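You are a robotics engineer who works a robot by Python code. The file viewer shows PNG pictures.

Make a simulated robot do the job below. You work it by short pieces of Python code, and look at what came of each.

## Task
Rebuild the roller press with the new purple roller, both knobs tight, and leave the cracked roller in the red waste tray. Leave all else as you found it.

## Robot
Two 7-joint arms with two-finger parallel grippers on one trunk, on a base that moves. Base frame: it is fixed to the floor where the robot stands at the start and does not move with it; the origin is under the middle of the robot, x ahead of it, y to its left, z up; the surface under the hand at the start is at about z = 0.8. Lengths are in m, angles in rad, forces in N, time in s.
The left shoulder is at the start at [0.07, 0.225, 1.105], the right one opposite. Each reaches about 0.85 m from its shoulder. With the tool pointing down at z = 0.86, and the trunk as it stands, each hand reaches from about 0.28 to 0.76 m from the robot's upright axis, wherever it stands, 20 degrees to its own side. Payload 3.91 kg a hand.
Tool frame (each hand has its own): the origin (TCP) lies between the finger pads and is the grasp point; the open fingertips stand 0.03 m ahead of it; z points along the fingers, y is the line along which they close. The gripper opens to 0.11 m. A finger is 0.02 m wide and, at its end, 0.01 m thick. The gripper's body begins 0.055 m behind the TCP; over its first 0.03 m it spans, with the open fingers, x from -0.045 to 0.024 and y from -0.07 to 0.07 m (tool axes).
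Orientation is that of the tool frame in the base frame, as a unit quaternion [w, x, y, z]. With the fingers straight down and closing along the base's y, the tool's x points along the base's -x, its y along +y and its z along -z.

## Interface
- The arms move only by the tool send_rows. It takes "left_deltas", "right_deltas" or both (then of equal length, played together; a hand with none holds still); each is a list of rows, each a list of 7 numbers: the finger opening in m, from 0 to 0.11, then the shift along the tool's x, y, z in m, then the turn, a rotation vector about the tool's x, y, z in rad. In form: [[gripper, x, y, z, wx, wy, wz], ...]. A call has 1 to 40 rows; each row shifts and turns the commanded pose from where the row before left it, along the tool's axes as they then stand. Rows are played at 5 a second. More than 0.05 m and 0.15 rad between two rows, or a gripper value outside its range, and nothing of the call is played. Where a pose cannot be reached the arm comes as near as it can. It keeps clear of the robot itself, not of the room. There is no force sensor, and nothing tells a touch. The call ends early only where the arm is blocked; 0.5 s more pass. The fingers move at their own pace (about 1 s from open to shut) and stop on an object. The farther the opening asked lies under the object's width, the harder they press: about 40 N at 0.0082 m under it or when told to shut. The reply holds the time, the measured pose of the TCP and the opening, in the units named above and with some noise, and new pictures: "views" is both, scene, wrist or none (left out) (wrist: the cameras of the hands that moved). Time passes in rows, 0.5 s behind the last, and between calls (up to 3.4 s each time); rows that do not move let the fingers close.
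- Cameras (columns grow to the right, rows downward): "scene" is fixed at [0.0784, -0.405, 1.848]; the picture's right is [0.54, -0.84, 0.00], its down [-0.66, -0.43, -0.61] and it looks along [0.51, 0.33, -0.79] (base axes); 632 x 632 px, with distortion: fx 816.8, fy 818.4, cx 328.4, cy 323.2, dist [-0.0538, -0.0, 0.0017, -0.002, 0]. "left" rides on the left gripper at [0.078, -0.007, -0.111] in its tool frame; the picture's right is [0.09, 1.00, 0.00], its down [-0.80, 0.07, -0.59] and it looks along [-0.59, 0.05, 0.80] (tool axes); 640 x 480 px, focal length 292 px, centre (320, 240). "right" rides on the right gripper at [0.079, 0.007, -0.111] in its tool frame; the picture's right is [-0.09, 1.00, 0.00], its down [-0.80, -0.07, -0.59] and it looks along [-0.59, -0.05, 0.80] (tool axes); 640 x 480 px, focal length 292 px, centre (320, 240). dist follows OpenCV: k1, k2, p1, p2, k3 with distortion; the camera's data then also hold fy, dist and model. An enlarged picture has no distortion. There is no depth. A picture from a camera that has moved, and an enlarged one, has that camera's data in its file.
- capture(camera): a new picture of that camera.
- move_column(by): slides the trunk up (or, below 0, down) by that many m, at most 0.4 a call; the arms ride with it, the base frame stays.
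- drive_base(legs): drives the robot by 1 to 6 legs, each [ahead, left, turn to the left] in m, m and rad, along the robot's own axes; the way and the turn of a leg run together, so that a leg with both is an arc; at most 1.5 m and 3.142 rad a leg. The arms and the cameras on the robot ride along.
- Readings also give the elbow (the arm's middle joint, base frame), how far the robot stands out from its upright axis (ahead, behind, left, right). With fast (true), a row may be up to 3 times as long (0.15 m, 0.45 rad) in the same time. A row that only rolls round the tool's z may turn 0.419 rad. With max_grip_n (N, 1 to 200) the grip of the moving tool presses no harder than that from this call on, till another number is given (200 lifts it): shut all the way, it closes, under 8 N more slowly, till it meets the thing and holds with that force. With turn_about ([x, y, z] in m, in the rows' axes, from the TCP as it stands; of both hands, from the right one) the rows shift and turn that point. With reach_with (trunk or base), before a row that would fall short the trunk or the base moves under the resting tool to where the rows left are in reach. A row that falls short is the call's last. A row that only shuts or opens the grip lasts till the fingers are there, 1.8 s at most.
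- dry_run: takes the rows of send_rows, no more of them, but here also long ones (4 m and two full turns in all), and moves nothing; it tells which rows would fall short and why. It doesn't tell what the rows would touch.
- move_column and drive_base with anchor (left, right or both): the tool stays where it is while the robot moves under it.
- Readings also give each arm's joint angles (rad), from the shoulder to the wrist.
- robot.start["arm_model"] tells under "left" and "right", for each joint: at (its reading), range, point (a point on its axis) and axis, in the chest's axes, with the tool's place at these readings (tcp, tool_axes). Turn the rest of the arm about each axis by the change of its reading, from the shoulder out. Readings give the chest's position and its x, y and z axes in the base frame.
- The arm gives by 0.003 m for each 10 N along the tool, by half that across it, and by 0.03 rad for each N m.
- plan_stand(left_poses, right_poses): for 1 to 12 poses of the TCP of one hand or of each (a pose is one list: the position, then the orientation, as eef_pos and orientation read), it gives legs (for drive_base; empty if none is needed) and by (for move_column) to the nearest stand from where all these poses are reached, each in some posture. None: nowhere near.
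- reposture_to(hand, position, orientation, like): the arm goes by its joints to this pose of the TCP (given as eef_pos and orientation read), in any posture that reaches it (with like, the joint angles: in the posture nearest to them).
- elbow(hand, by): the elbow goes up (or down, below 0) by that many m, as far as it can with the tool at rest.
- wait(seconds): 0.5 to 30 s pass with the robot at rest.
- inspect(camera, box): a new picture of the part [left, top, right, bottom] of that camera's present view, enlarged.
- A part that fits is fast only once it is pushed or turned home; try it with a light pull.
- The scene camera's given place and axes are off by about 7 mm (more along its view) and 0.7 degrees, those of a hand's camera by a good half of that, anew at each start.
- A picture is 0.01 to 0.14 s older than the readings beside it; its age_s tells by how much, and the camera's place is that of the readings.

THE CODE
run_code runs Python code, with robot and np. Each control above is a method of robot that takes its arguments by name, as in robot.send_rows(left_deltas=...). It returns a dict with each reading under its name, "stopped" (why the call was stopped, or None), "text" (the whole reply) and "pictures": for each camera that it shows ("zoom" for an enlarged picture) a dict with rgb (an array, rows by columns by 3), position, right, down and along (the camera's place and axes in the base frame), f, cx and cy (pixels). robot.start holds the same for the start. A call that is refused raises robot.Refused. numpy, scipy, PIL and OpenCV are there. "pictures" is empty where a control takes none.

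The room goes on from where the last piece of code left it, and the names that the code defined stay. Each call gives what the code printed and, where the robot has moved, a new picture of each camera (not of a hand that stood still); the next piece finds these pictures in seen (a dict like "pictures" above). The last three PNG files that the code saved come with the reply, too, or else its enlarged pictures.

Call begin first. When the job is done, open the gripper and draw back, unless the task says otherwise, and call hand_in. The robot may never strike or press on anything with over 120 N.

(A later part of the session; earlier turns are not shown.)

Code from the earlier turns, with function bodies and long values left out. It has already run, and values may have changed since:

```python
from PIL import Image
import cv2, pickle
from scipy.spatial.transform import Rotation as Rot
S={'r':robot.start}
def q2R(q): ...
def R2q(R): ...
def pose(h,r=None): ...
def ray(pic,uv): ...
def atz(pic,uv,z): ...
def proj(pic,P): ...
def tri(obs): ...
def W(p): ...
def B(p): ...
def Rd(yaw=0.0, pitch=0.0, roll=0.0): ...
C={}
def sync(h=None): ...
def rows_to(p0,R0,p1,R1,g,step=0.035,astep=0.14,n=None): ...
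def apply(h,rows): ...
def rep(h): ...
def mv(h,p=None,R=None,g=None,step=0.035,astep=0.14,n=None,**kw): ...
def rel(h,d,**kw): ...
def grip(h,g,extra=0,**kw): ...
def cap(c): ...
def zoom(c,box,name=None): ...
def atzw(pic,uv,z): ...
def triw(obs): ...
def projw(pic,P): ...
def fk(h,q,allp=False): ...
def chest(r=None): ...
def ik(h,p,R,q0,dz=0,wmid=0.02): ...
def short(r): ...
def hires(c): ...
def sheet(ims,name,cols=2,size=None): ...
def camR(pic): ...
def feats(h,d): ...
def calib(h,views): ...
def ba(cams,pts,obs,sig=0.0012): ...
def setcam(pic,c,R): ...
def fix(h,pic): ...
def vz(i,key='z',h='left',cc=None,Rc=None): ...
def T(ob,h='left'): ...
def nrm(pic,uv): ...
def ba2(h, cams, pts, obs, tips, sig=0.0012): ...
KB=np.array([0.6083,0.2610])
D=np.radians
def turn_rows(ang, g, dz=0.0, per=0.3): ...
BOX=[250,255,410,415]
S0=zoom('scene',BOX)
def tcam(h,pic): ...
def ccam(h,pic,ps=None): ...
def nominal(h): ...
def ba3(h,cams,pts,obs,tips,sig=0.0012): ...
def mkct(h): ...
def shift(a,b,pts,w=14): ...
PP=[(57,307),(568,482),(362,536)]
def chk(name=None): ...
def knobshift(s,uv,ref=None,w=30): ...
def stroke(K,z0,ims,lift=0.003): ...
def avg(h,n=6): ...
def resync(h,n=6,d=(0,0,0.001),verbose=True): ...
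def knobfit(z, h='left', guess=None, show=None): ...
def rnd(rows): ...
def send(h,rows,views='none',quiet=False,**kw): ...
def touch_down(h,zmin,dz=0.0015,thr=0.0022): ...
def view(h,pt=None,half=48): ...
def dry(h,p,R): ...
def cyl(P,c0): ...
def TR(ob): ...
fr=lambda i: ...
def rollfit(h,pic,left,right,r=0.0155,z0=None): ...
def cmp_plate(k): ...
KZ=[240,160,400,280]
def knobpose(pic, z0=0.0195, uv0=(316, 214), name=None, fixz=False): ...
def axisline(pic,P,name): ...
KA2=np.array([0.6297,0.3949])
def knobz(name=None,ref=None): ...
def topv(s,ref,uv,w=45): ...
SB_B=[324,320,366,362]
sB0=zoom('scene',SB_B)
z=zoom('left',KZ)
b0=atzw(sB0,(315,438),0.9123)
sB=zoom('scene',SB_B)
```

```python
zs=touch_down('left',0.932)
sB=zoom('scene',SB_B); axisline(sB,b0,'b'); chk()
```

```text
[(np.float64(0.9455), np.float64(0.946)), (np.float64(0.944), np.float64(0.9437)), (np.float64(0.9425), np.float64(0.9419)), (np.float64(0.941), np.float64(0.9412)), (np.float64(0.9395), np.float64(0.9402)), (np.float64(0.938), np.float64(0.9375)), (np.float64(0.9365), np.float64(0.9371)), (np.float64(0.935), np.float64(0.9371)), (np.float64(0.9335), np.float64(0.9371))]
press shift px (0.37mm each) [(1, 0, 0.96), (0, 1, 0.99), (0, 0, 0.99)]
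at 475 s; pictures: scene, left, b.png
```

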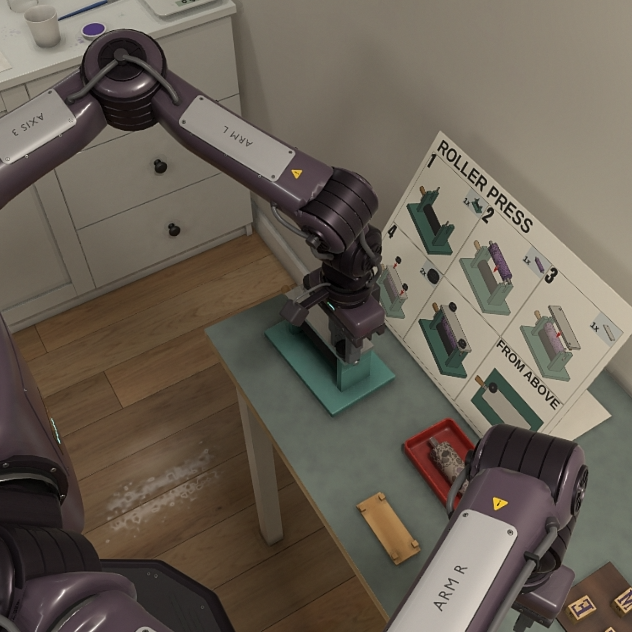

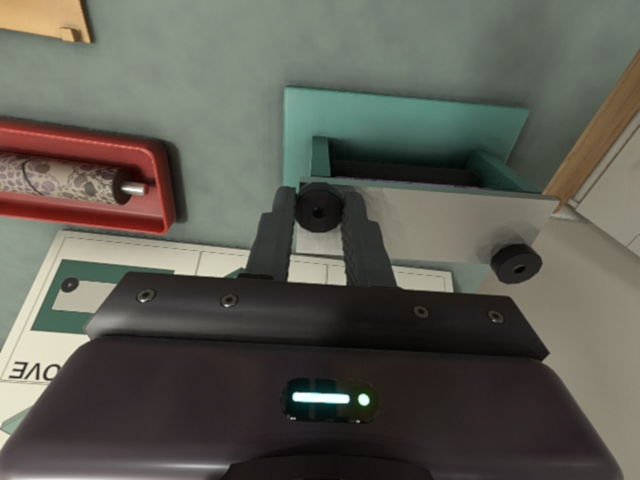

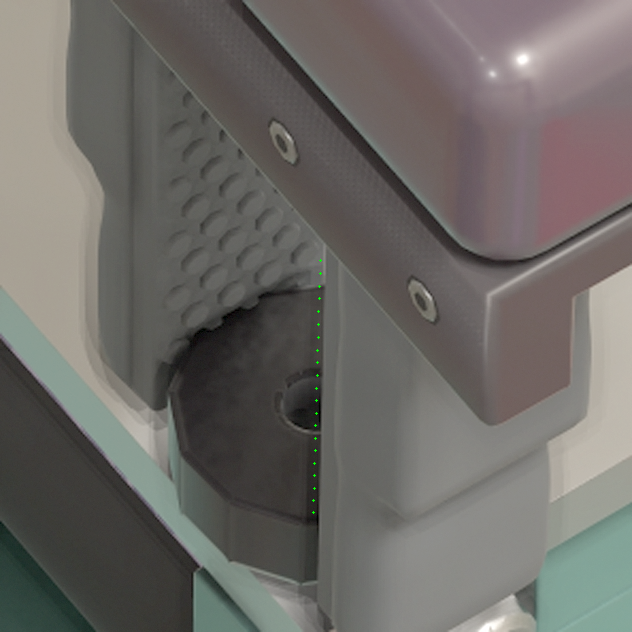

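```python
KB2=np.array([0.6086,0.2609])
rel('left',[0,0,0.003])
grip('left',0.04)
mv('left',[KB2[0],KB2[1],0.9365])
knobpose(zoom('left',KZ),z0=0.019,fixz=True)
grip('left',0.0,extra=1)
rel('left',[0,0,-0.002])
send('left',turn_rows(D(-300),0.0,dz=-0.0008))
grip('left',0.046)
ims=[zoom('scene',SB_B)]; knobpose(zoom('left',KZ),z0=0.017,fixz=True); chk()
for k,z0 in enumerate((0.9355,0.9348,0.934)):
    rel('left',[0,0,0.002],quiet=True)
    send('left',turn_rows(D(300),0.046,per=0.4),quiet=True)
    mv('left',[KB2[0],KB2[1],z0],quiet=True)
    grip('left',0.0,extra=1)
    send('left',turn_rows(D(-300),0.0,dz=-0.0009))
    grip('left',0.046,quiet=True)
    ims.append(zoom('scene',SB_B)); knobpose(zoom('left',KZ),z0=0.0185,fixz=True); chk()
sheet([cv2.LUT(i['rgb'],(255*(np.arange(256)/255)**0.6).astype(np.uint8)) for i in ims],'a',2)
```

```text
left pos [0.6081 0.2603 0.9371] err mm [-1.1 -0.5  0.6] rot err [ 0.003  0.003 -0.002] grip 0.025 q [ 1.8   0.2  -1.99  1.38 -1.25  0.29  2.83]
left pos [0.6087 0.2603 0.9371] err mm [-0.5 -0.6  0.6] rot err [-0.001 -0.004 -0.002] grip 0.0402 q [ 1.8   0.21 -1.98  1.39 -1.24  0.28  2.84]
left pos [0.608  0.2604 0.9372] err mm [-0.6 -0.5  0.7] rot err [-0.001 -0.004 -0.002] grip 0.0402 q [ 1.8   0.21 -1.98  1.4  -1.25  0.28  2.84]
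knob tool xyz mm [ 1.18  0.04 19.  ] vertex angle 9.5 score 57.4
left pos [0.6072 0.2607 0.9355] err mm [-1.4 -0.2 -1. ] rot err [-0.001 -0.003 -0.004] grip 0.0251 q [ 1.8   0.21 -1.98  1.4  -1.25  0.28  2.84]
left pos [0.6072 0.2607 0.9355] err mm [-1.4 -0.2  1. ] rot err [ 0.001 -0.002 -0.006] grip 0.025 q [ 1.8   0.21 -1.98  1.4  -1.25  0.28  2.84]
left pos [0.6083 0.2604 0.9356] err mm [-0.3 -0.5  1.9] rot err [-0.002  0.004 -0.004] grip 0.0251 q [ 1.95  0.13 -2.23  1.44 -1.    0.44 -2.26]
left pos [0.6082 0.2609 0.9324] err mm [-0.5  0.  -1.3] rot err [-0.004  0.001 -0.005] grip 0.0458 q [ 1.95  0.13 -2.23  1.45 -1.    0.44 -2.26]
knob tool xyz mm [ 0.9   0.28 17.  ] vertex angle 9.4 score 52.6
press shift px (0.37mm each) [(1, 0, 0.95), (1, 0, 0.99), (0, 0, 0.98)]
left pos [0.6072 0.2605 0.9359] err mm [-1.4 -0.4  0.4] rot err [ 0.001 -0.002 -0.004] grip 0.0266 q [ 1.72  0.23 -1.87  1.37 -1.33  0.19  2.79]
left pos [0.6075 0.2607 0.9341] err mm [-1.1 -0.2 -0.5] rot err [-0.002  0.004 -0.004] grip 0.0265 q [ 1.97  0.12 -2.26  1.46 -0.96  0.47 -2.24]
knob tool xyz mm [ 1.1   1.01 18.5 ] vertex angle 9.6 score 52.3
press shift px (0.37mm each) [(1, 0, 0.95), (1, 0, 0.99), (0, 0, 0.98)]
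left pos [0.6094 0.2617 0.9352] err mm [0.8 0.8 0.4] rot err [-0.003 -0.003 -0.004] grip 0.0267 q [ 1.74  0.23 -1.9   1.37 -1.31  0.21  2.8 ]
left pos [0.6081 0.2616 0.9343] err mm [-0.5  0.7  0.4] rot err [ 0.003 -0.003 -0.002] grip 0.0267 q [ 1.95  0.13 -2.23  1.45 -1.    0.44 -2.26]
knob tool xyz mm [-0.16  0.52 18.5 ] vertex angle 9.0 score 52.8
press shift px (0.37mm each) [(1, 0, 0.95), (1, 0, 0.99), (0, 0, 0.98)]
left pos [0.6082 0.2612 0.9341] err mm [-0.4  0.3  0.1] rot err [ 0.004 -0.005 -0.002] grip 0.0252 q [ 1.72  0.23 -1.88  1.37 -1.32  0.19  2.8 ]
left pos [0.6086 0.2606 0.9334] err mm [-0.1 -0.3  0.3] rot err [ 0.001  0.004 -0.005] grip 0.0246 q [ 1.96  0.12 -2.26  1.45 -0.98  0.46 -2.25]
knob tool xyz mm [ 0.57  0.29 18.5 ] vertex angle 8.3 score 52.7
press shift px (0.37mm each) [(1, 0, 0.95), (1, 0, 0.99), (1, 0, 0.98)]
at 528 s; pictures: scene, left, a.png
```

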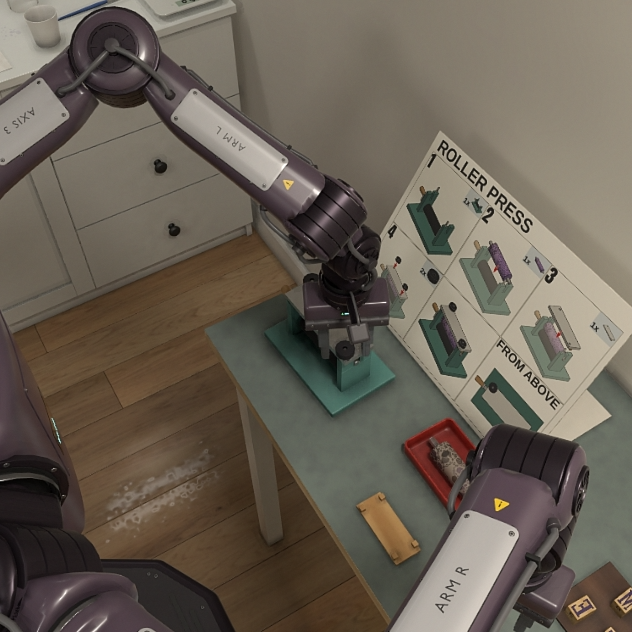

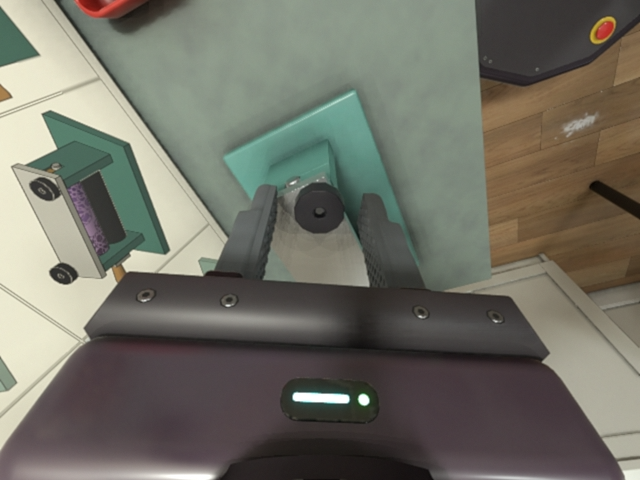

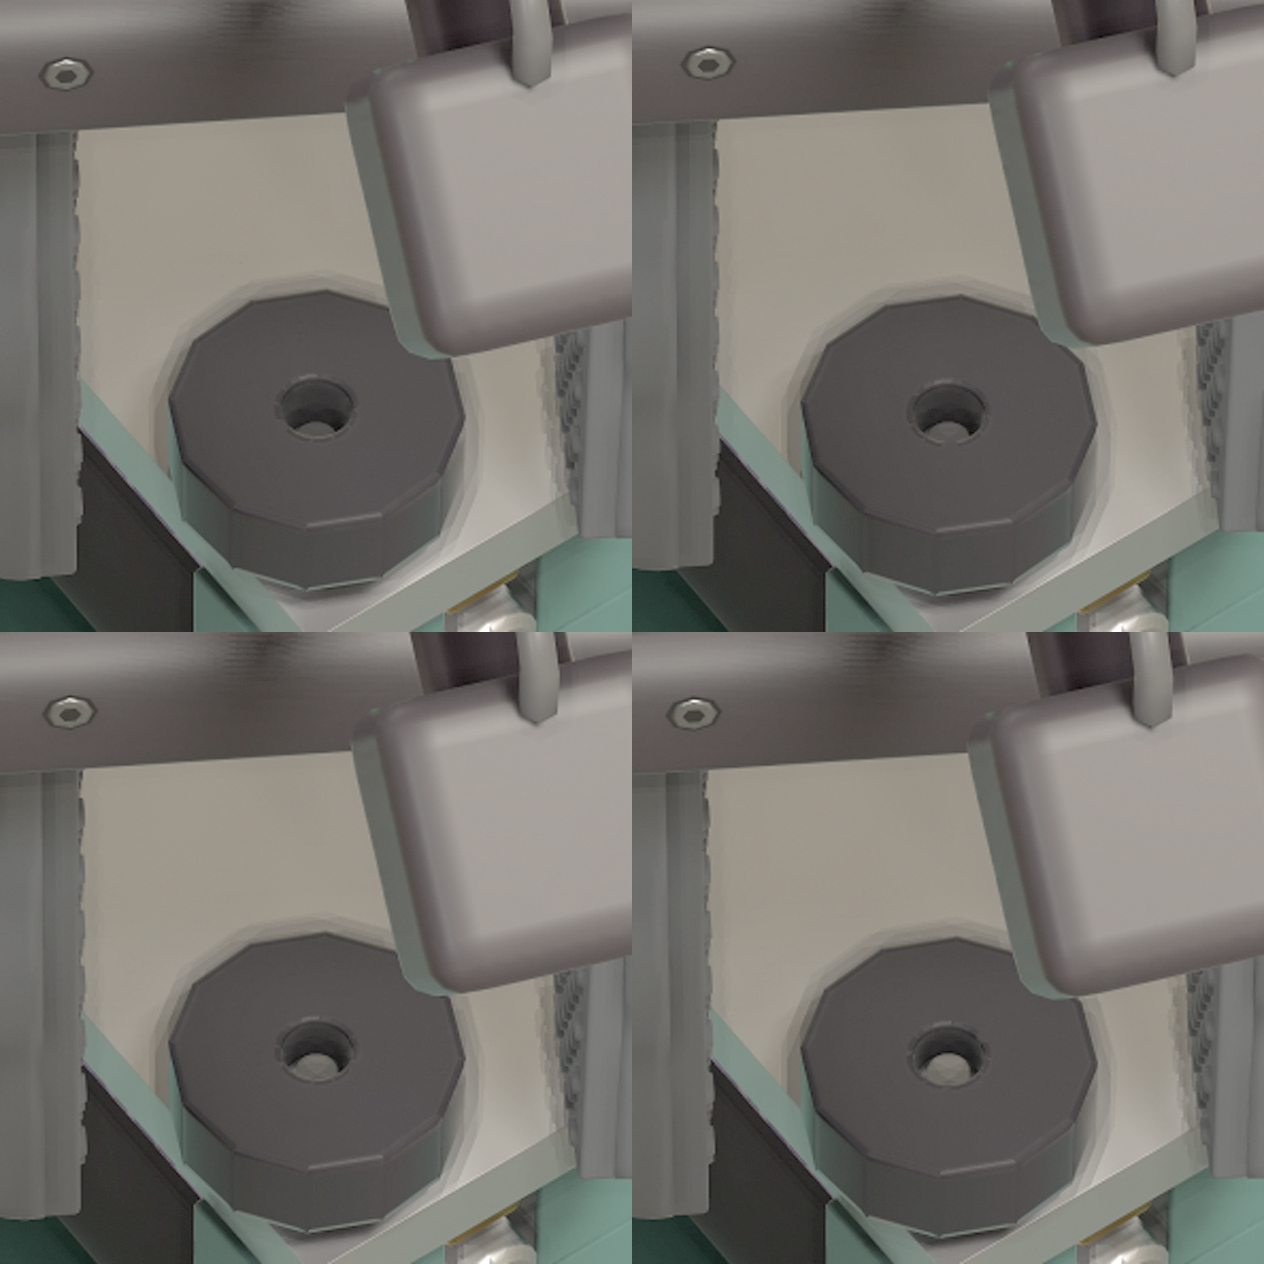

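```python
import io,contextlib
def quietly(f,*a,**k):
    with contextlib.redirect_stdout(io.StringIO()): return f(*a,**k)
def state(ref):
    s=zoom('scene',BOX); sh=shift(ref,s,PP)
    e=Rot.from_matrix(pose('left')[1]@C['left'][1].T).as_rotvec()[2]
    x=quietly(knobpose,zoom('left',KZ),z0=0.019,fixz=True)
    return sh,e,np.degrees(x[3])
def creep(total,stepdeg=8,dzper=0.001/360,ref=None):
    ref=ref or S0
    _,e0,a0_=state(ref); done=0; log=[]
    while done<total:
        send('left',turn_rows(D(-stepdeg),0.0,dz=-dzper*stepdeg,per=0.149),quiet=True); done+=stepdeg
        sh,e,a=state(ref); da=(a-a0_+15)%30-15
        ok=sum(1 for p in sh if p[2]>0.88 and abs(p[0])+abs(p[1])<=2)
        log.append((done,round(float(e),3),round(float(da),1),ok,S['r']['left_grip_width']))
        if ok<2 or abs(da)>3.5 or e>0.012: print('event',sh); break
    print(log); return done
rel('left',[0,0,0.002],quiet=True)
send('left',turn_rows(D(300),0.046,per=0.4),quiet=True)
mv('left',[KB2[0],KB2[1],0.9338],quiet=True)
grip('left',0.0,extra=1)
n=creep(296)
zoom('scene',SB_B,'a'); chk('b')
```

```text
left pos [0.608  0.2615 0.9336] err mm [-0.7  0.6 -0.2] rot err [-0.    -0.    -0.006] grip 0.0266 q [ 1.73  0.23 -1.9   1.37 -1.32  0.2   2.8 ]
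event [(1, 0, 0.98), (1, 0, 0.99), (1, 0, 0.99)]
[(8, -0.004, 0.1, 3, 0.0266), (16, 0.001, -0.1, 3, 0.0266), (24, 0.003, 0.2, 3, 0.0266), (32, -0.006, 0.4, 3, 0.0266), (40, 0.0, 0.1, 3, 0.0266), (48, -0.007, 0.2, 3, 0.0266), (56, -0.0, 0.3, 3, 0.0266), (64, -0.002, 0.2, 3, 0.0266), (72, -0.003, 1.5, 3, 0.0266), (80, -0.002, 0.7, 3, 0.0266), (88, 0.0, 0.8, 3, 0.0266), (96, -0.007, 0.6, 3, 0.0266), (104, 0.0, 0.7, 3, 0.0266), (112, -0.002, 0.8, 3, 0.0266), (120, -0.004, 1.7, 3, 0.0266), (128, -0.004, 0.6, 3, 0.0266), (136, -0.003, 1.8, 3, 0.0266), (144, -0.006, 1.8, 3, 0.0266), (152, -0.002, 1.2, 3, 0.0266), (160, -0.003, 1.2, 3, 0.0266), (168, -0.006, 2.6, 3, 0.0266), (176, -0.003, 3.1, 3, 0.0266), (184, 0.002, 4.3, 3, 0.0265)]
press shift px (0.37mm each) [(1, 0, 0.98), (1, 0, 0.99), (1, 0, 0.99)]
at 546 s; pictures: scene, left, a.png, b.png
```

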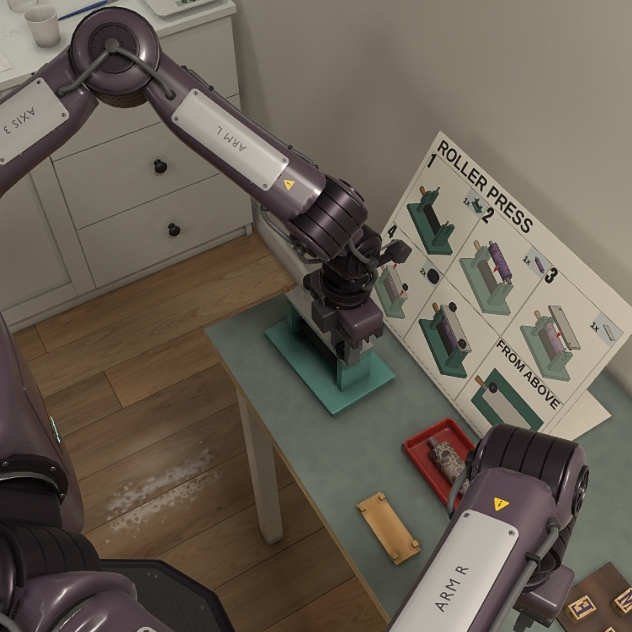

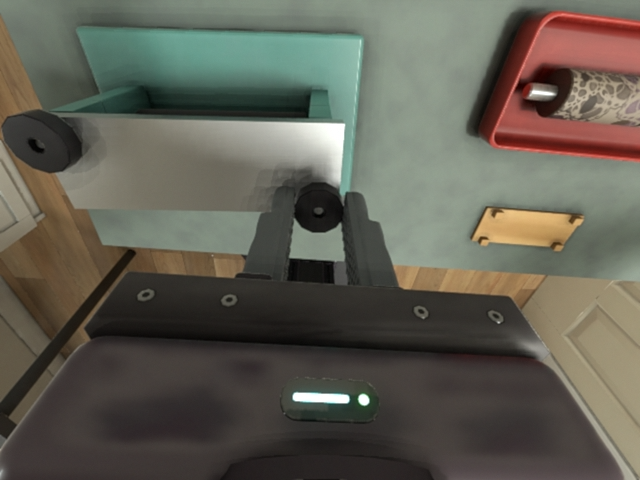

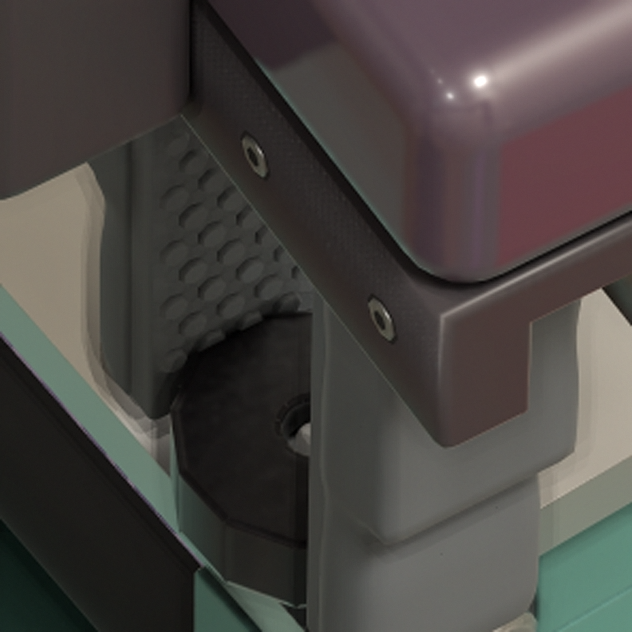

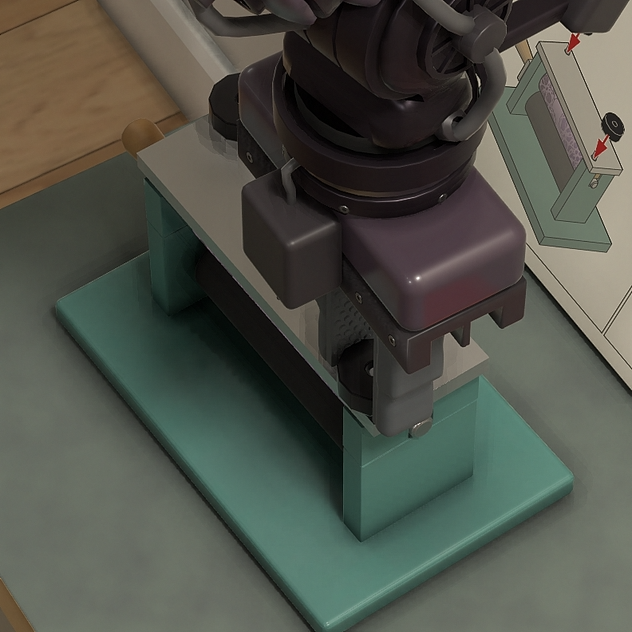

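```python
def creep(total,stepdeg=8,dzper=0.001/360,ref=None):
    ref=ref or S0
    _,e0,ap=state(ref); done=0; log=[]; ev=False; hist=[0]
    while done<total:
        send('left',turn_rows(D(-stepdeg),0.0,dz=-dzper*stepdeg,per=0.149),quiet=True); done+=stepdeg
        sh,e,a=state(ref); da=(a-ap+15)%30-15; ap=a; hist.append(hist[-1]+da)
        ok=sum(1 for p in sh if p[2]>0.88 and abs(p[0])+abs(p[1])<=2)
        log.append((done,round(float(e),3),round(float(hist[-1]),1),ok,S['r']['left_grip_width']))
        if ok<2 or hist[-1]-max(hist[-4:])<-4 or e>0.011: print('event',sh); ev=True; break
    print(log); return done,ev
n,ev=creep(112)
if not ev:
    grip('left',0.046); s1=zoom('scene',SB_B); Image.fromarray(s1['rgb']).save('c.png')
    rel('left',[0,0,0.002],quiet=True)
    send('left',turn_rows(D(296),0.046,per=0.4),quiet=True)
    mv('left',[KB2[0],KB2[1],0.9335],Rd(D(5)),quiet=True)
    grip('left',0.0,extra=1)
    n,ev=creep(296)
zoom('left',KZ,'a'); chk('b')
```

```text
[(8, -0.002, -1.3, 3, 0.0265), (16, -0.001, -1.2, 3, 0.0265), (24, -0.003, -1.7, 3, 0.0265), (32, -0.001, -1.6, 3, 0.0265), (40, 0.001, -0.9, 3, 0.0265), (48, -0.002, -1.4, 3, 0.0265), (56, -0.0, -0.8, 3, 0.0265), (64, -0.001, -0.8, 3, 0.0265), (72, -0.0, -0.8, 3, 0.0265), (80, -0.003, -1.2, 3, 0.0265), (88, 0.003, -2.2, 3, 0.0265), (96, 0.002, -0.8, 3, 0.0265), (104, -0.001, -2.2, 3, 0.0265), (112, 0.002, -1.6, 3, 0.0265)]
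left pos [0.6093 0.2611 0.9341] err mm [0.6 0.3 0.3] rot err [ 0.001  0.004 -0.004] grip 0.0462 q [ 1.96  0.12 -2.25  1.44 -0.98  0.45 -2.18]
left pos [0.6089 0.2602 0.9338] err mm [ 0.3 -0.7  0.3] rot err [ 0.001 -0.002 -0.006] grip 0.0265 q [ 1.74  0.22 -1.91  1.37 -1.31  0.21  2.8 ]
event [(1, 0, 0.96), (1, 0, 0.99), (1, 0, 0.99)]
[(8, -0.0, -6.3, 3, 0.0257)]
press shift px (0.37mm each) [(1, 0, 0.95), (1, 0, 0.99), (1, 0, 0.99)]
at 560 s; pictures: scene, left, c.png, a.png, b.png
```

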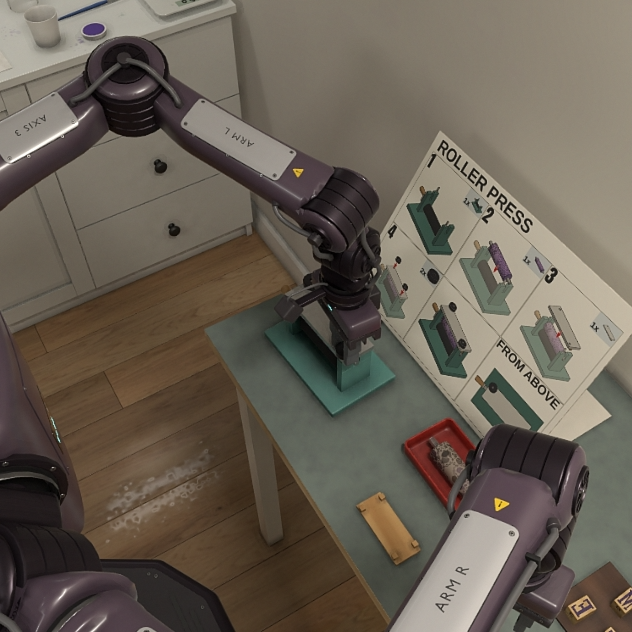

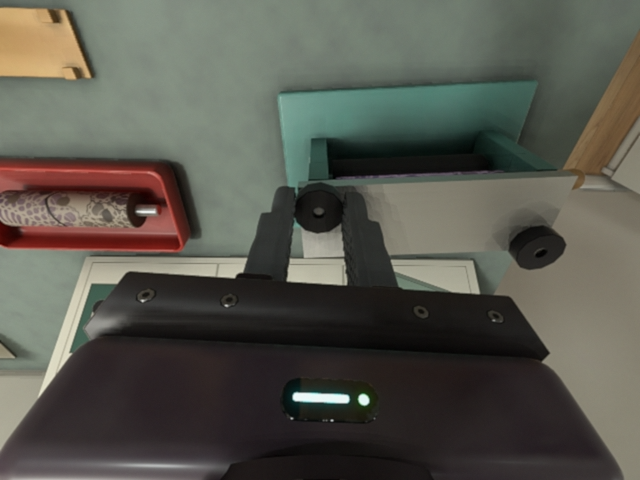

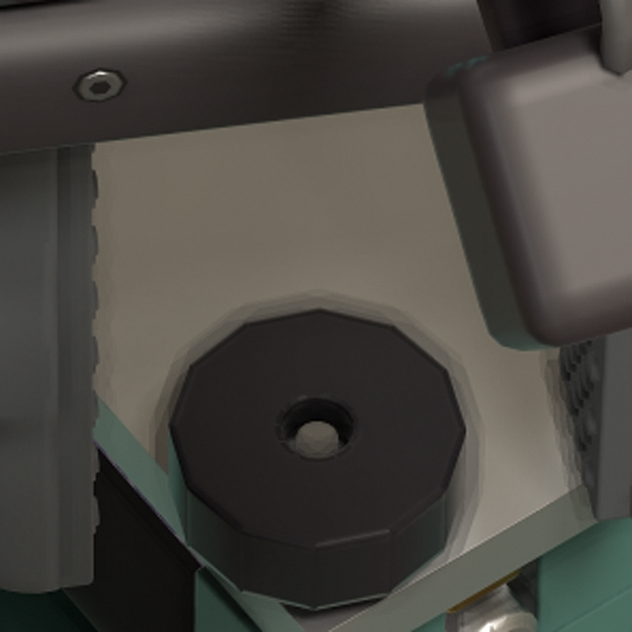

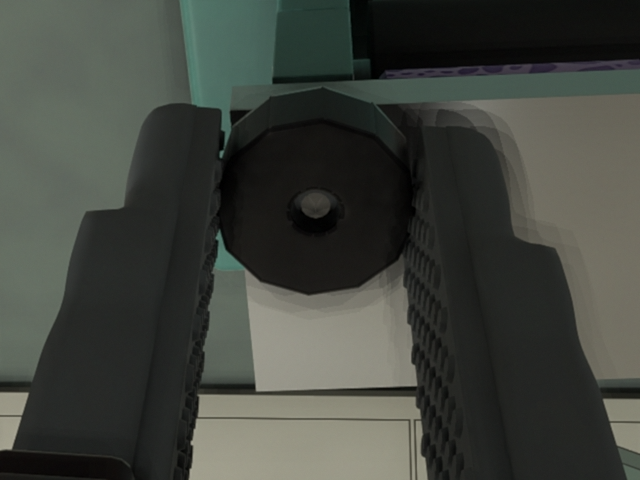

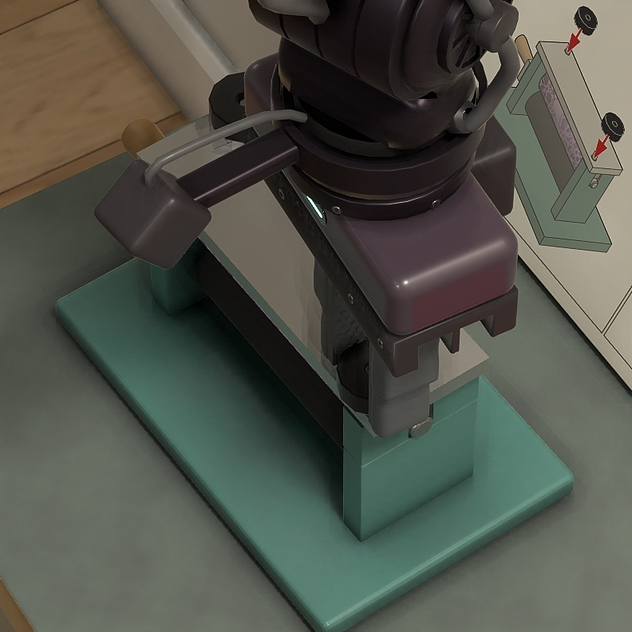

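```python
n,ev=creep(288)
zoom('left',KZ,'a'); chk('b')
```

```text
event [(1, 0, 0.93), (1, 0, 0.99), (1, 0, 0.99)]
[(8, 0.005, -4.4, 3, 0.0253)]
press shift px (0.37mm each) [(1, 0, 0.93), (1, 0, 0.99), (1, 0, 0.99)]
at 561 s; pictures: scene, left, a.png, b.png
```

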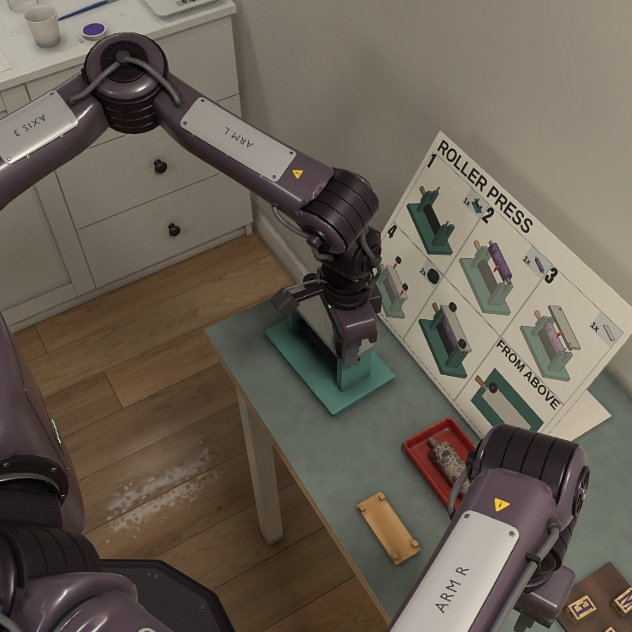

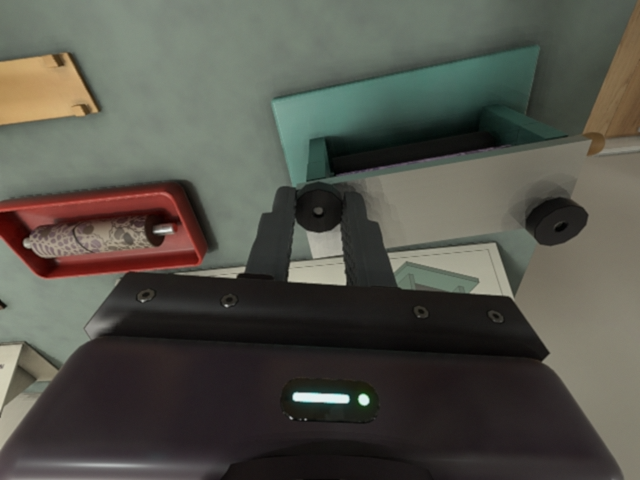

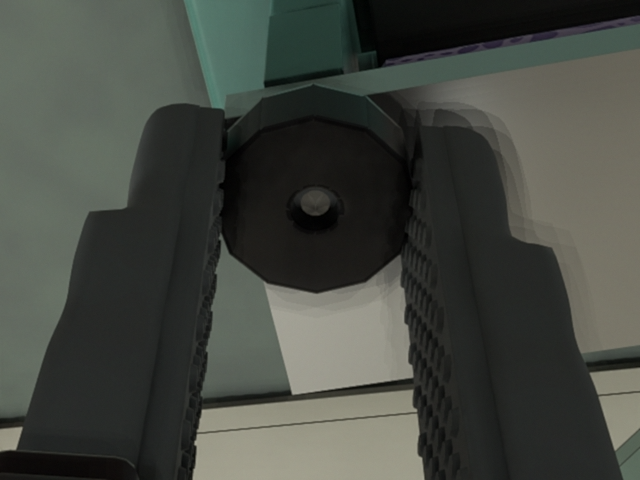

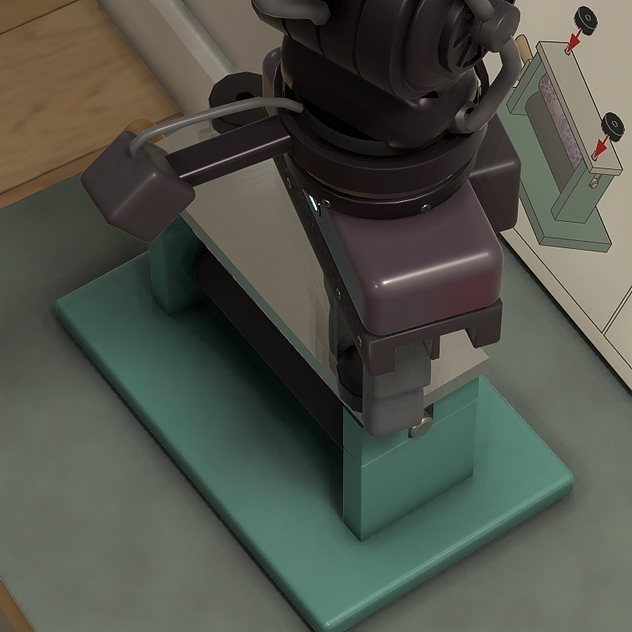

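```python
def creep2(nsteps,stepdeg=6,ref=None):
    ref=ref or S0
    _,e0,ap=state(ref); tot=0; ims=[]
    for i in range(nsteps):
        send('left',turn_rows(D(-stepdeg),0.0,per=0.149),quiet=True)
        sh,e,a=state(ref); da=(a-ap+15)%30-15; ap=a; tot+=stepdeg+da
        ok=sum(1 for p in sh if p[2]>0.88 and abs(p[0])+abs(p[1])<=2)
        print((i+1)*stepdeg,'lag',round(float(e),3),'slip',round(float(da),1),'knob turned',round(float(tot),1),'vertex',round(float(a),1),'ok',ok,'w',S['r']['left_grip_width'],'z',round(B(pose('left')[0]-C['left'][0])[2]*1000,1))
        if ok<2: print('press moved?',sh); break
creep2(8)
zoom('left',KZ,'a'); chk('b')
```

```text
6 lag 0.002 slip -1.8 knob turned 4.2 vertex 22.2 ok 3 w 0.0253 z 0.8
12 lag 0.001 slip -0.9 knob turned 9.3 vertex 21.3 ok 3 w 0.0249 z 0.8
18 lag 0.001 slip 0.5 knob turned 15.8 vertex 21.8 ok 3 w 0.0249 z 0.8
24 lag 0.003 slip 0.0 knob turned 21.8 vertex 21.8 ok 3 w 0.0249 z 0.8
30 lag 0.002 slip -0.3 knob turned 27.5 vertex 21.5 ok 3 w 0.0249 z 0.8
36 lag 0.01 slip -0.2 knob turned 33.3 vertex 21.3 ok 3 w 0.0249 z 0.8
42 lag 0.006 slip 0.2 knob turned 39.5 vertex 21.5 ok 3 w 0.0249 z 0.8
48 lag 0.0 slip -0.0 knob turned 45.5 vertex 21.5 ok 3 w 0.0249 z 0.8
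press shift px (0.37mm each) [(1, 0, 0.98), (1, 0, 0.99), (1, 0, 0.99)]
at 565 s; pictures: scene, left, a.png, b.png
```

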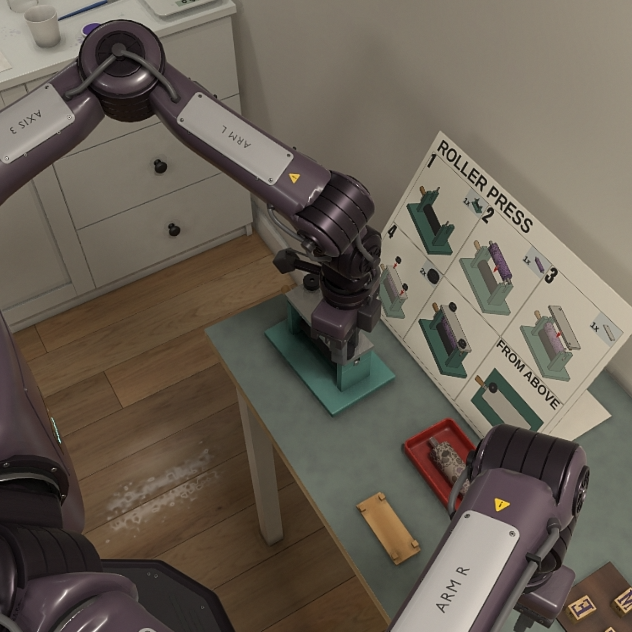

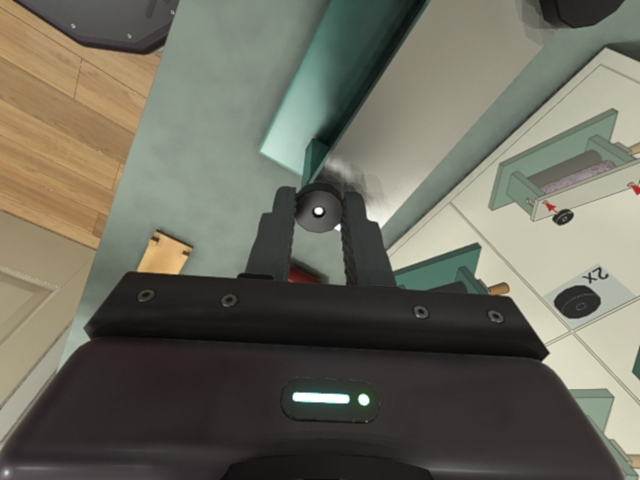

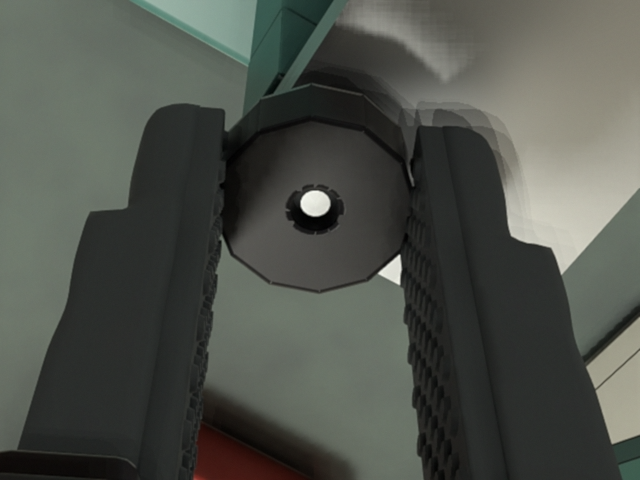

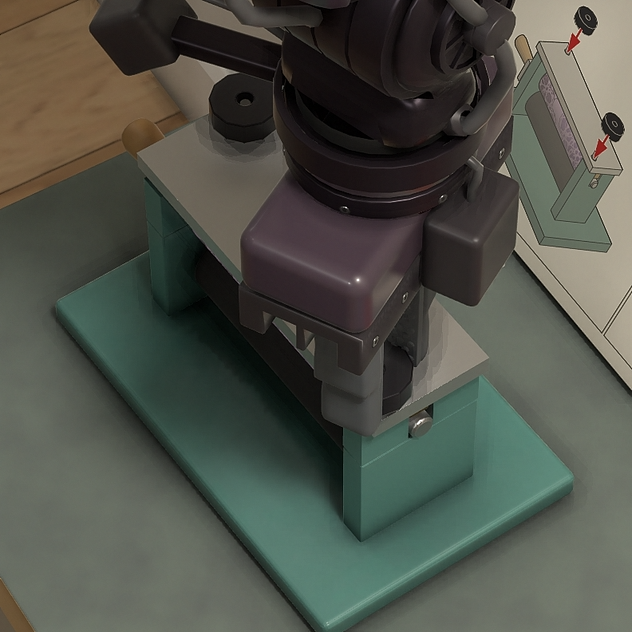

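```python
def creep3(maxdeg,stepdeg=6,ref=None,stopslip=18):
    ref=ref or S0
    _,e0,ap=state(ref); tot=0; log=[]; sl=[]; done=0; why=None
    while done+stepdeg<=maxdeg:
        send('left',turn_rows(D(-stepdeg),0.0,per=0.149),quiet=True); done+=stepdeg
        sh,e,a=state(ref); da=(a-ap+15)%30-15; ap=a; tot+=stepdeg+da; sl.append(-da)
        ok=sum(1 for p in sh if p[2]>0.88 and abs(p[0])+abs(p[1])<=2)
        log.append(f"{done}:k{tot:.0f} lag{e*1000:.0f} w{S['r']['left_grip_width']*1000:.1f}")
        if ok<2: why=('press moved?',sh); break
        if sum(sl[-4:])>stopslip: why='slips'; break
        if e>0.022: why='lag'; break
    print(' | '.join(log)); print('stop:',why); return done,why
n,why=creep3(234)
zoom('left',KZ,'a'); chk('b')
```

```text
6:k6 lag9 w24.9 | 12:k12 lag12 w24.9 | 18:k18 lag7 w24.9 | 24:k24 lag10 w24.9 | 30:k30 lag14 w24.9 | 36:k36 lag6 w24.9 | 42:k42 lag16 w24.9 | 48:k48 lag11 w24.9 | 54:k54 lag10 w25.1 | 60:k58 lag10 w25.1 | 66:k64 lag17 w25.1 | 72:k70 lag9 w25.1 | 78:k76 lag14 w25.1 | 84:k80 lag14 w25.6 | 90:k78 lag8 w26.2 | 96:k79 lag7 w26.7 | 102:k78 lag6 w26.9
stop: slips
press shift px (0.37mm each) [(1, 0, 0.97), (1, 0, 0.99), (1, 0, 0.98)]
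at 574 s; pictures: scene, left, a.png, b.png
```

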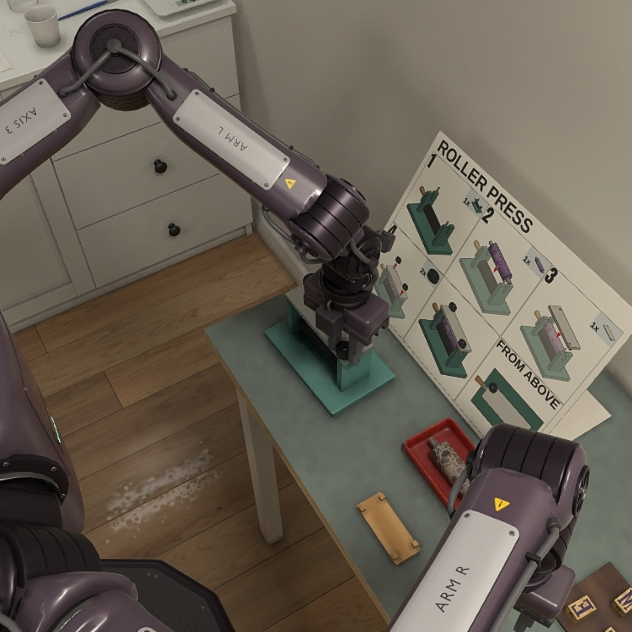

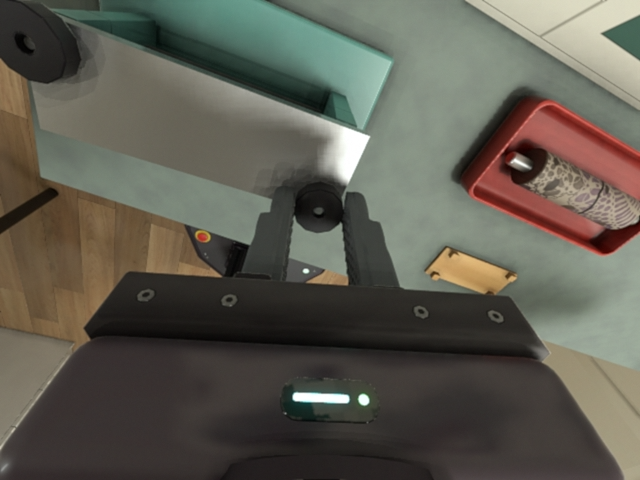

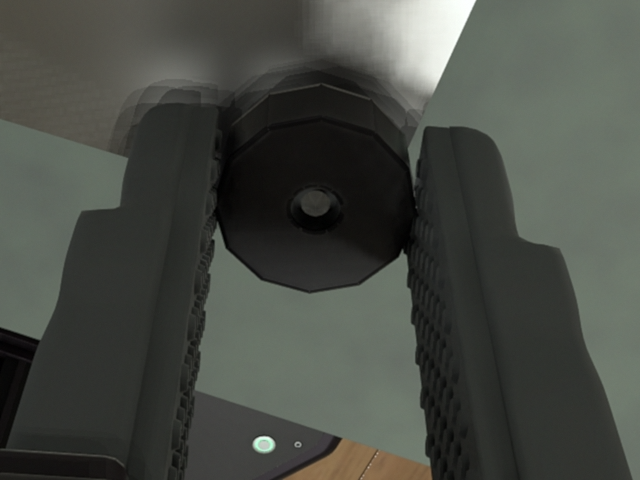

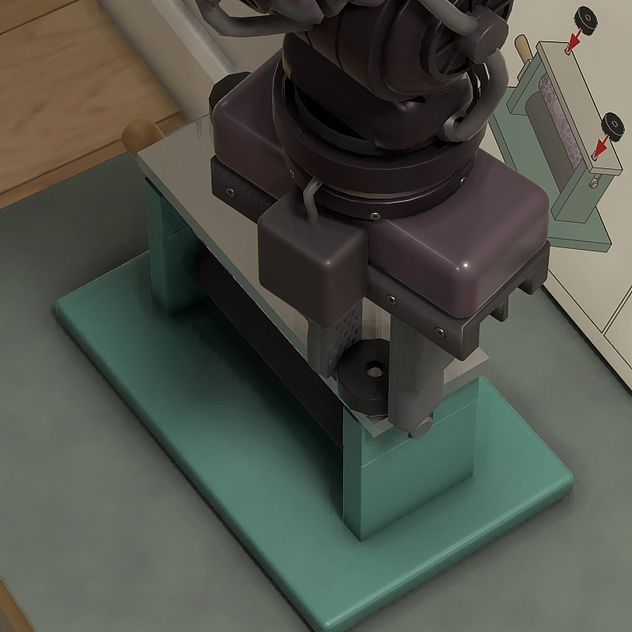

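```python
n,why=creep3(72,stopslip=99)
grip('left',0.046)
s1=zoom('scene',SB_B); z=zoom('left',KZ,'a'); x=knobpose(z,z0=0.02,fixz=True)
print('yaw now',np.degrees(np.arctan2(*(-B(C['left'][1][:,0]))[1::-1])))
mv('left',[KB2[0],KB2[1],0.975],step=0.015)
```

```text
6:k0 lag-0 w26.5 | 12:k0 lag1 w26.0 | 18:k-0 lag4 w24.9 | 24:k1 lag24 w24.9
stop: lag
left pos [0.609  0.2598 0.9339] err mm [ 0.3 -1.   0.4] rot err [0.002 0.002 0.001] grip 0.0461 q [ 1.95  0.13 -2.22  1.45 -1.02  0.44 -0.34]
knob tool xyz mm [ 0.51 -0.49 20.  ] vertex angle 3.2 score 59.6
yaw now 175.03548991769108
left pos [0.6083 0.2618 0.9752] err mm [-0.4  0.9  0.2] rot err [ 0.    -0.002 -0.001] grip 0.0461 q [ 2.03  0.15 -2.19  1.47 -1.07  0.5  -0.36]
at 578 s; pictures: scene, left, a.png
```

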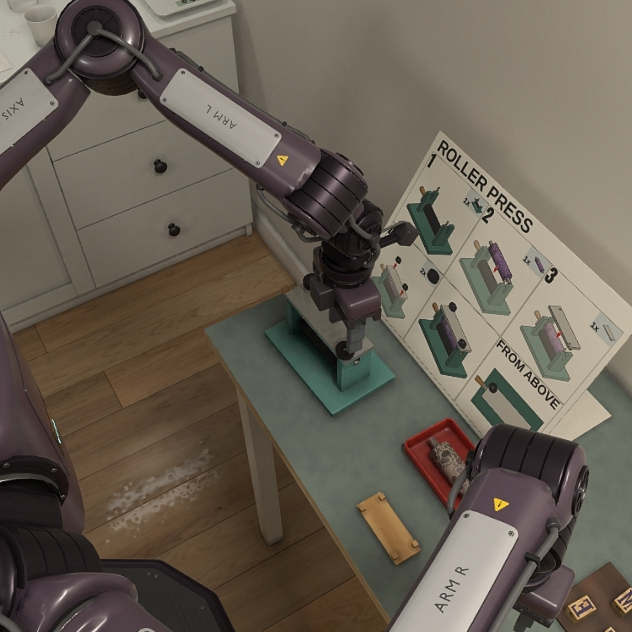

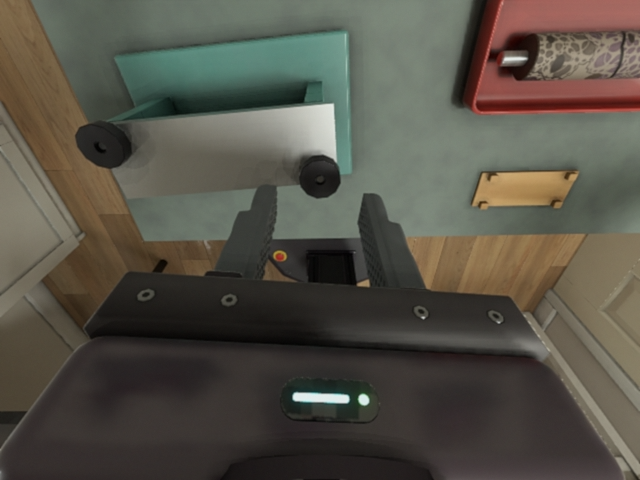

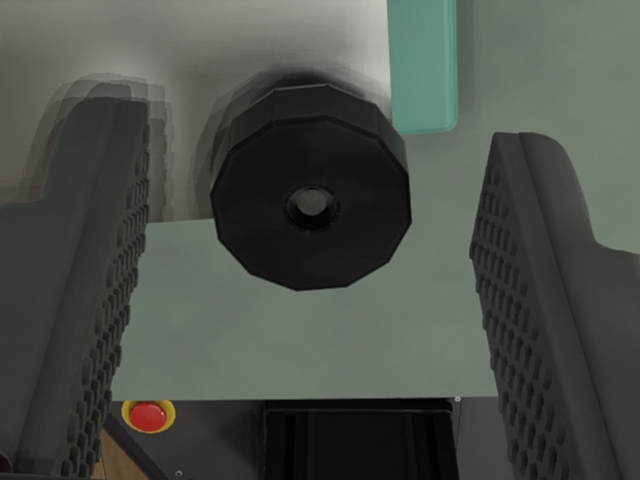

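```python
send('left',turn_rows(D(180),0.046,per=0.4),quiet=True)
mv('left',[KA2[0]-0.0003,KA2[1],0.975],Rd(D(10)))
mv('left',[KA2[0]-0.0003,KA2[1],0.934],step=0.012)
knobpose(zoom('left',KZ),z0=0.019,fixz=True)
grip('left',0.0,extra=1)
send('left',turn_rows(D(-240),0.0,dz=-0.0006)); chk()
grip('left',0.046,quiet=True)
rel('left',[0,0,0.002],quiet=True)
send('left',turn_rows(D(240),0.046,per=0.4),quiet=True)
mv('left',[KA2[0]-0.0003,KA2[1],0.9335],quiet=True)
knobpose(zoom('left',KZ),z0=0.019,fixz=True)
grip('left',0.0,extra=1)
n,why=creep3(294,stopslip=20)
zoom('left',KZ,'a'); chk('b')
```

```text
left pos [0.6286 0.3957 0.9745] err mm [-0.7  0.8 -0.5] rot err [-0.002 -0.001 -0.008] grip 0.0461 q [ 1.91  0.52 -2.04  1.48 -1.3   0.31  2.67]
left pos [0.6298 0.395  0.9317] err mm [ 0.4  0.1 -2.3] rot err [-0.    -0.    -0.008] grip 0.0461 q [ 1.82  0.51 -2.05  1.45 -1.24  0.26  2.66]
knob tool xyz mm [ 1.42  0.04 19.  ] vertex angle 9.5 score 57.6
left pos [0.6301 0.3955 0.9343] err mm [0.7 0.6 0.3] rot err [ 0.002  0.001 -0.006] grip 0.0252 q [ 1.82  0.51 -2.05  1.45 -1.25  0.26  2.67]
left pos [0.6302 0.3951 0.935 ] err mm [0.8 0.2 1.6] rot err [0.    0.002 0.001] grip 0.025 q [ 1.92  0.46 -2.21  1.48 -1.12  0.35 -1.45]
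press shift px (0.37mm each) [(1, 0, 0.97), (1, 0, 0.99), (1, 0, 0.98)]
knob tool xyz mm [ 1.57  0.66 19.  ] vertex angle 7.9 score 57.7
left pos [0.6293 0.3947 0.9324] err mm [-0.1 -0.2 -1.1] rot err [-0.003  0.001 -0.006] grip 0.0267 q [ 1.77  0.53 -1.97  1.43 -1.29  0.21  2.64]
6:k7 lag1 w26.7 | 12:k12 lag1 w26.7 | 18:k18 lag-1 w26.7 | 24:k24 lag0 w26.7 | 30:k30 lag1 w26.5 | 36:k36 lag5 w26.5 | 42:k40 lag4 w26.5 | 48:k41 lag1 w25.8 | 54:k42 lag-1 w25.1 | 60:k48 lag1 w24.9 | 66:k50 lag2 w24.9 | 72:k56 lag0 w24.9 | 78:k62 lag9 w25.1 | 84:k68 lag0 w25.1 | 90:k74 lag2 w25.1 | 96:k80 lag2 w25.1 | 102:k86 lag6 w25.1 | 108:k92 lag10 w25.1 | 114:k97 lag3 w25.1 | 120:k103 lag4 w25.1 | 126:k109 lag10 w25.1 | 132:k115 lag9 w25.1 | 138:k122 lag5 w25.1 | 144:k127 lag6 w25.1 | 150:k134 lag10 w25.1 | 156:k140 lag14 w25.1 | 162:k144 lag7 w25.1 | 168:k150 lag13 w25.1 | 174:k156 lag12 w25.1 | 180:k162 lag10 w25.1 | 186:k169 lag7 w25.1 | 192:k174 lag9 w25.1 | 198:k178 lag13 w25.6 | 204:k176 lag12 w26.4 | 210:k176 lag11 w26.6 | 216:k175 lag7 w26.6
stop: slips
press shift px (0.37mm each) [(1, 0, 0.96), (1, 1, 0.99), (0, 0, 0.98)]
at 618 s; pictures: scene, left, a.png, b.png
```

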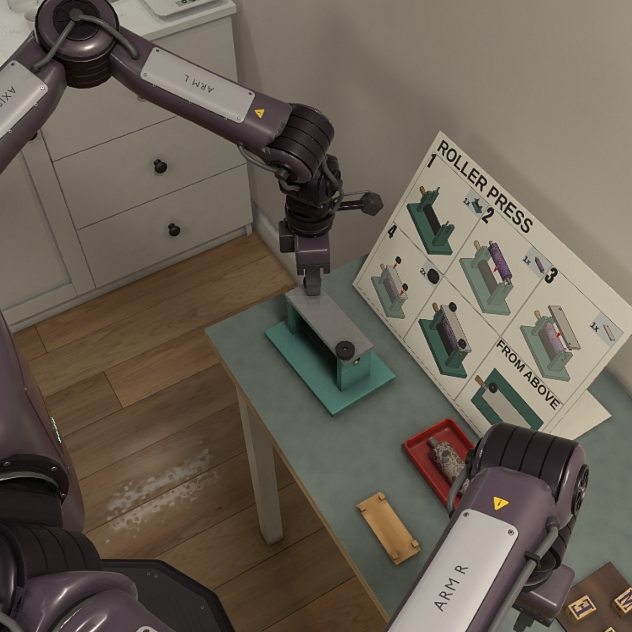

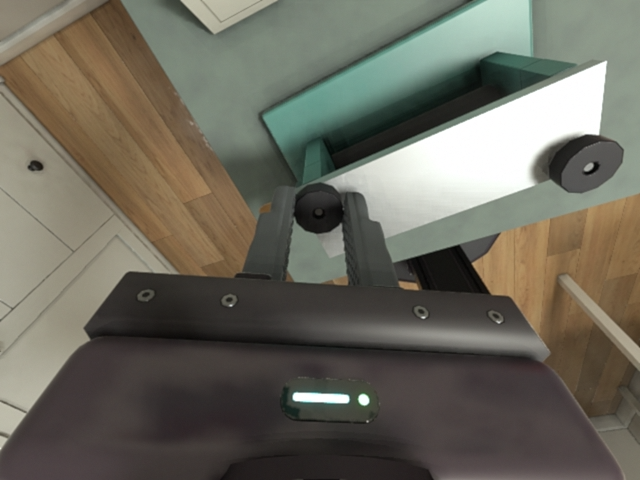

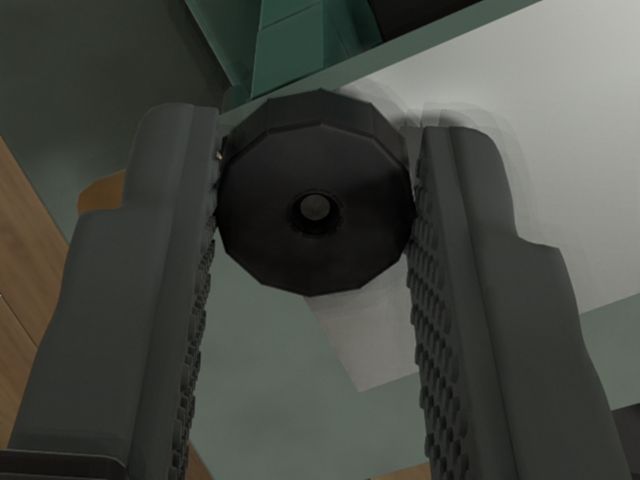

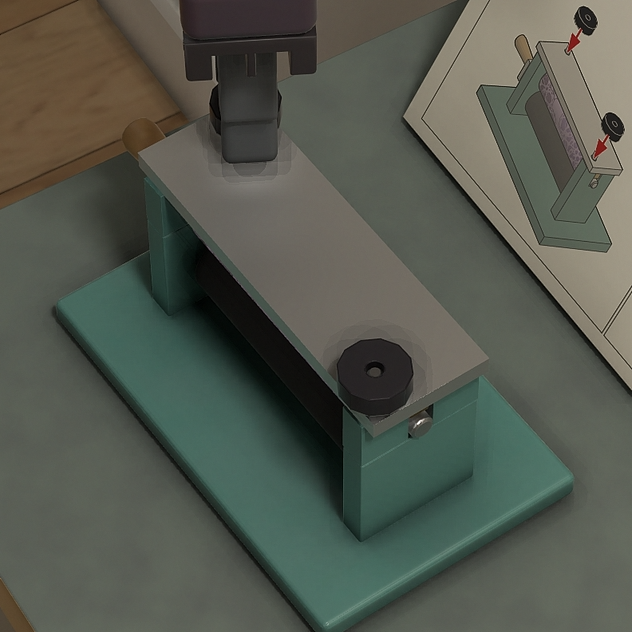

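```python
n,why=creep3(30,stepdeg=3,stopslip=99)
grip('left',0.046)
z=zoom('left',KZ,'a'); x=knobpose(z,z0=0.02,fixz=True)
mv('left',[KA2[0],KA2[1],0.99],step=0.015)
send('left',turn_rows(D(215),0.046,per=0.4),quiet=True)
mv('left',[0.52,0.42,1.02],Rd(0))
s=chk(); sheet([s,S0],'b')
```

```text
3:k0 lag8 w26.6 | 6:k0 lag3 w26.6 | 9:k-0 lag3 w26.2 | 12:k-0 lag3 w25.8 | 15:k-1 lag0 w25.5 | 18:k-2 lag1 w25.1 | 21:k-2 lag11 w24.9 | 24:k1 lag23 w25.3
stop: lag
left pos [0.6288 0.3954 0.9321] err mm [-0.6  0.5 -1.4] rot err [ 0.002 -0.    -0.001] grip 0.0461 q [ 1.93  0.46 -2.22  1.48 -1.11  0.36 -1.44]
knob tool xyz mm [-0.25 -0.34 20.  ] vertex angle 3.7 score 51.7
left pos [0.6295 0.3954 0.9906] err mm [-0.2  0.5  0.6] rot err [ 0.002 -0.    -0.001] grip 0.0461 q [ 2.04  0.47 -2.19  1.5  -1.2   0.43 -1.46]
left pos [0.5193 0.4216 1.0193] err mm [-0.6  1.7 -0.7] rot err [-0.004  0.001 -0.009] grip 0.0461 q [ 2.18  0.79 -2.11  2.   -1.32  0.34  2.7 ]
press shift px (0.37mm each) [(1, 0, 0.96), (1, 1, 0.99), (0, 0, 0.98)]
at 628 s; pictures: scene, left, a.png, b.png
```

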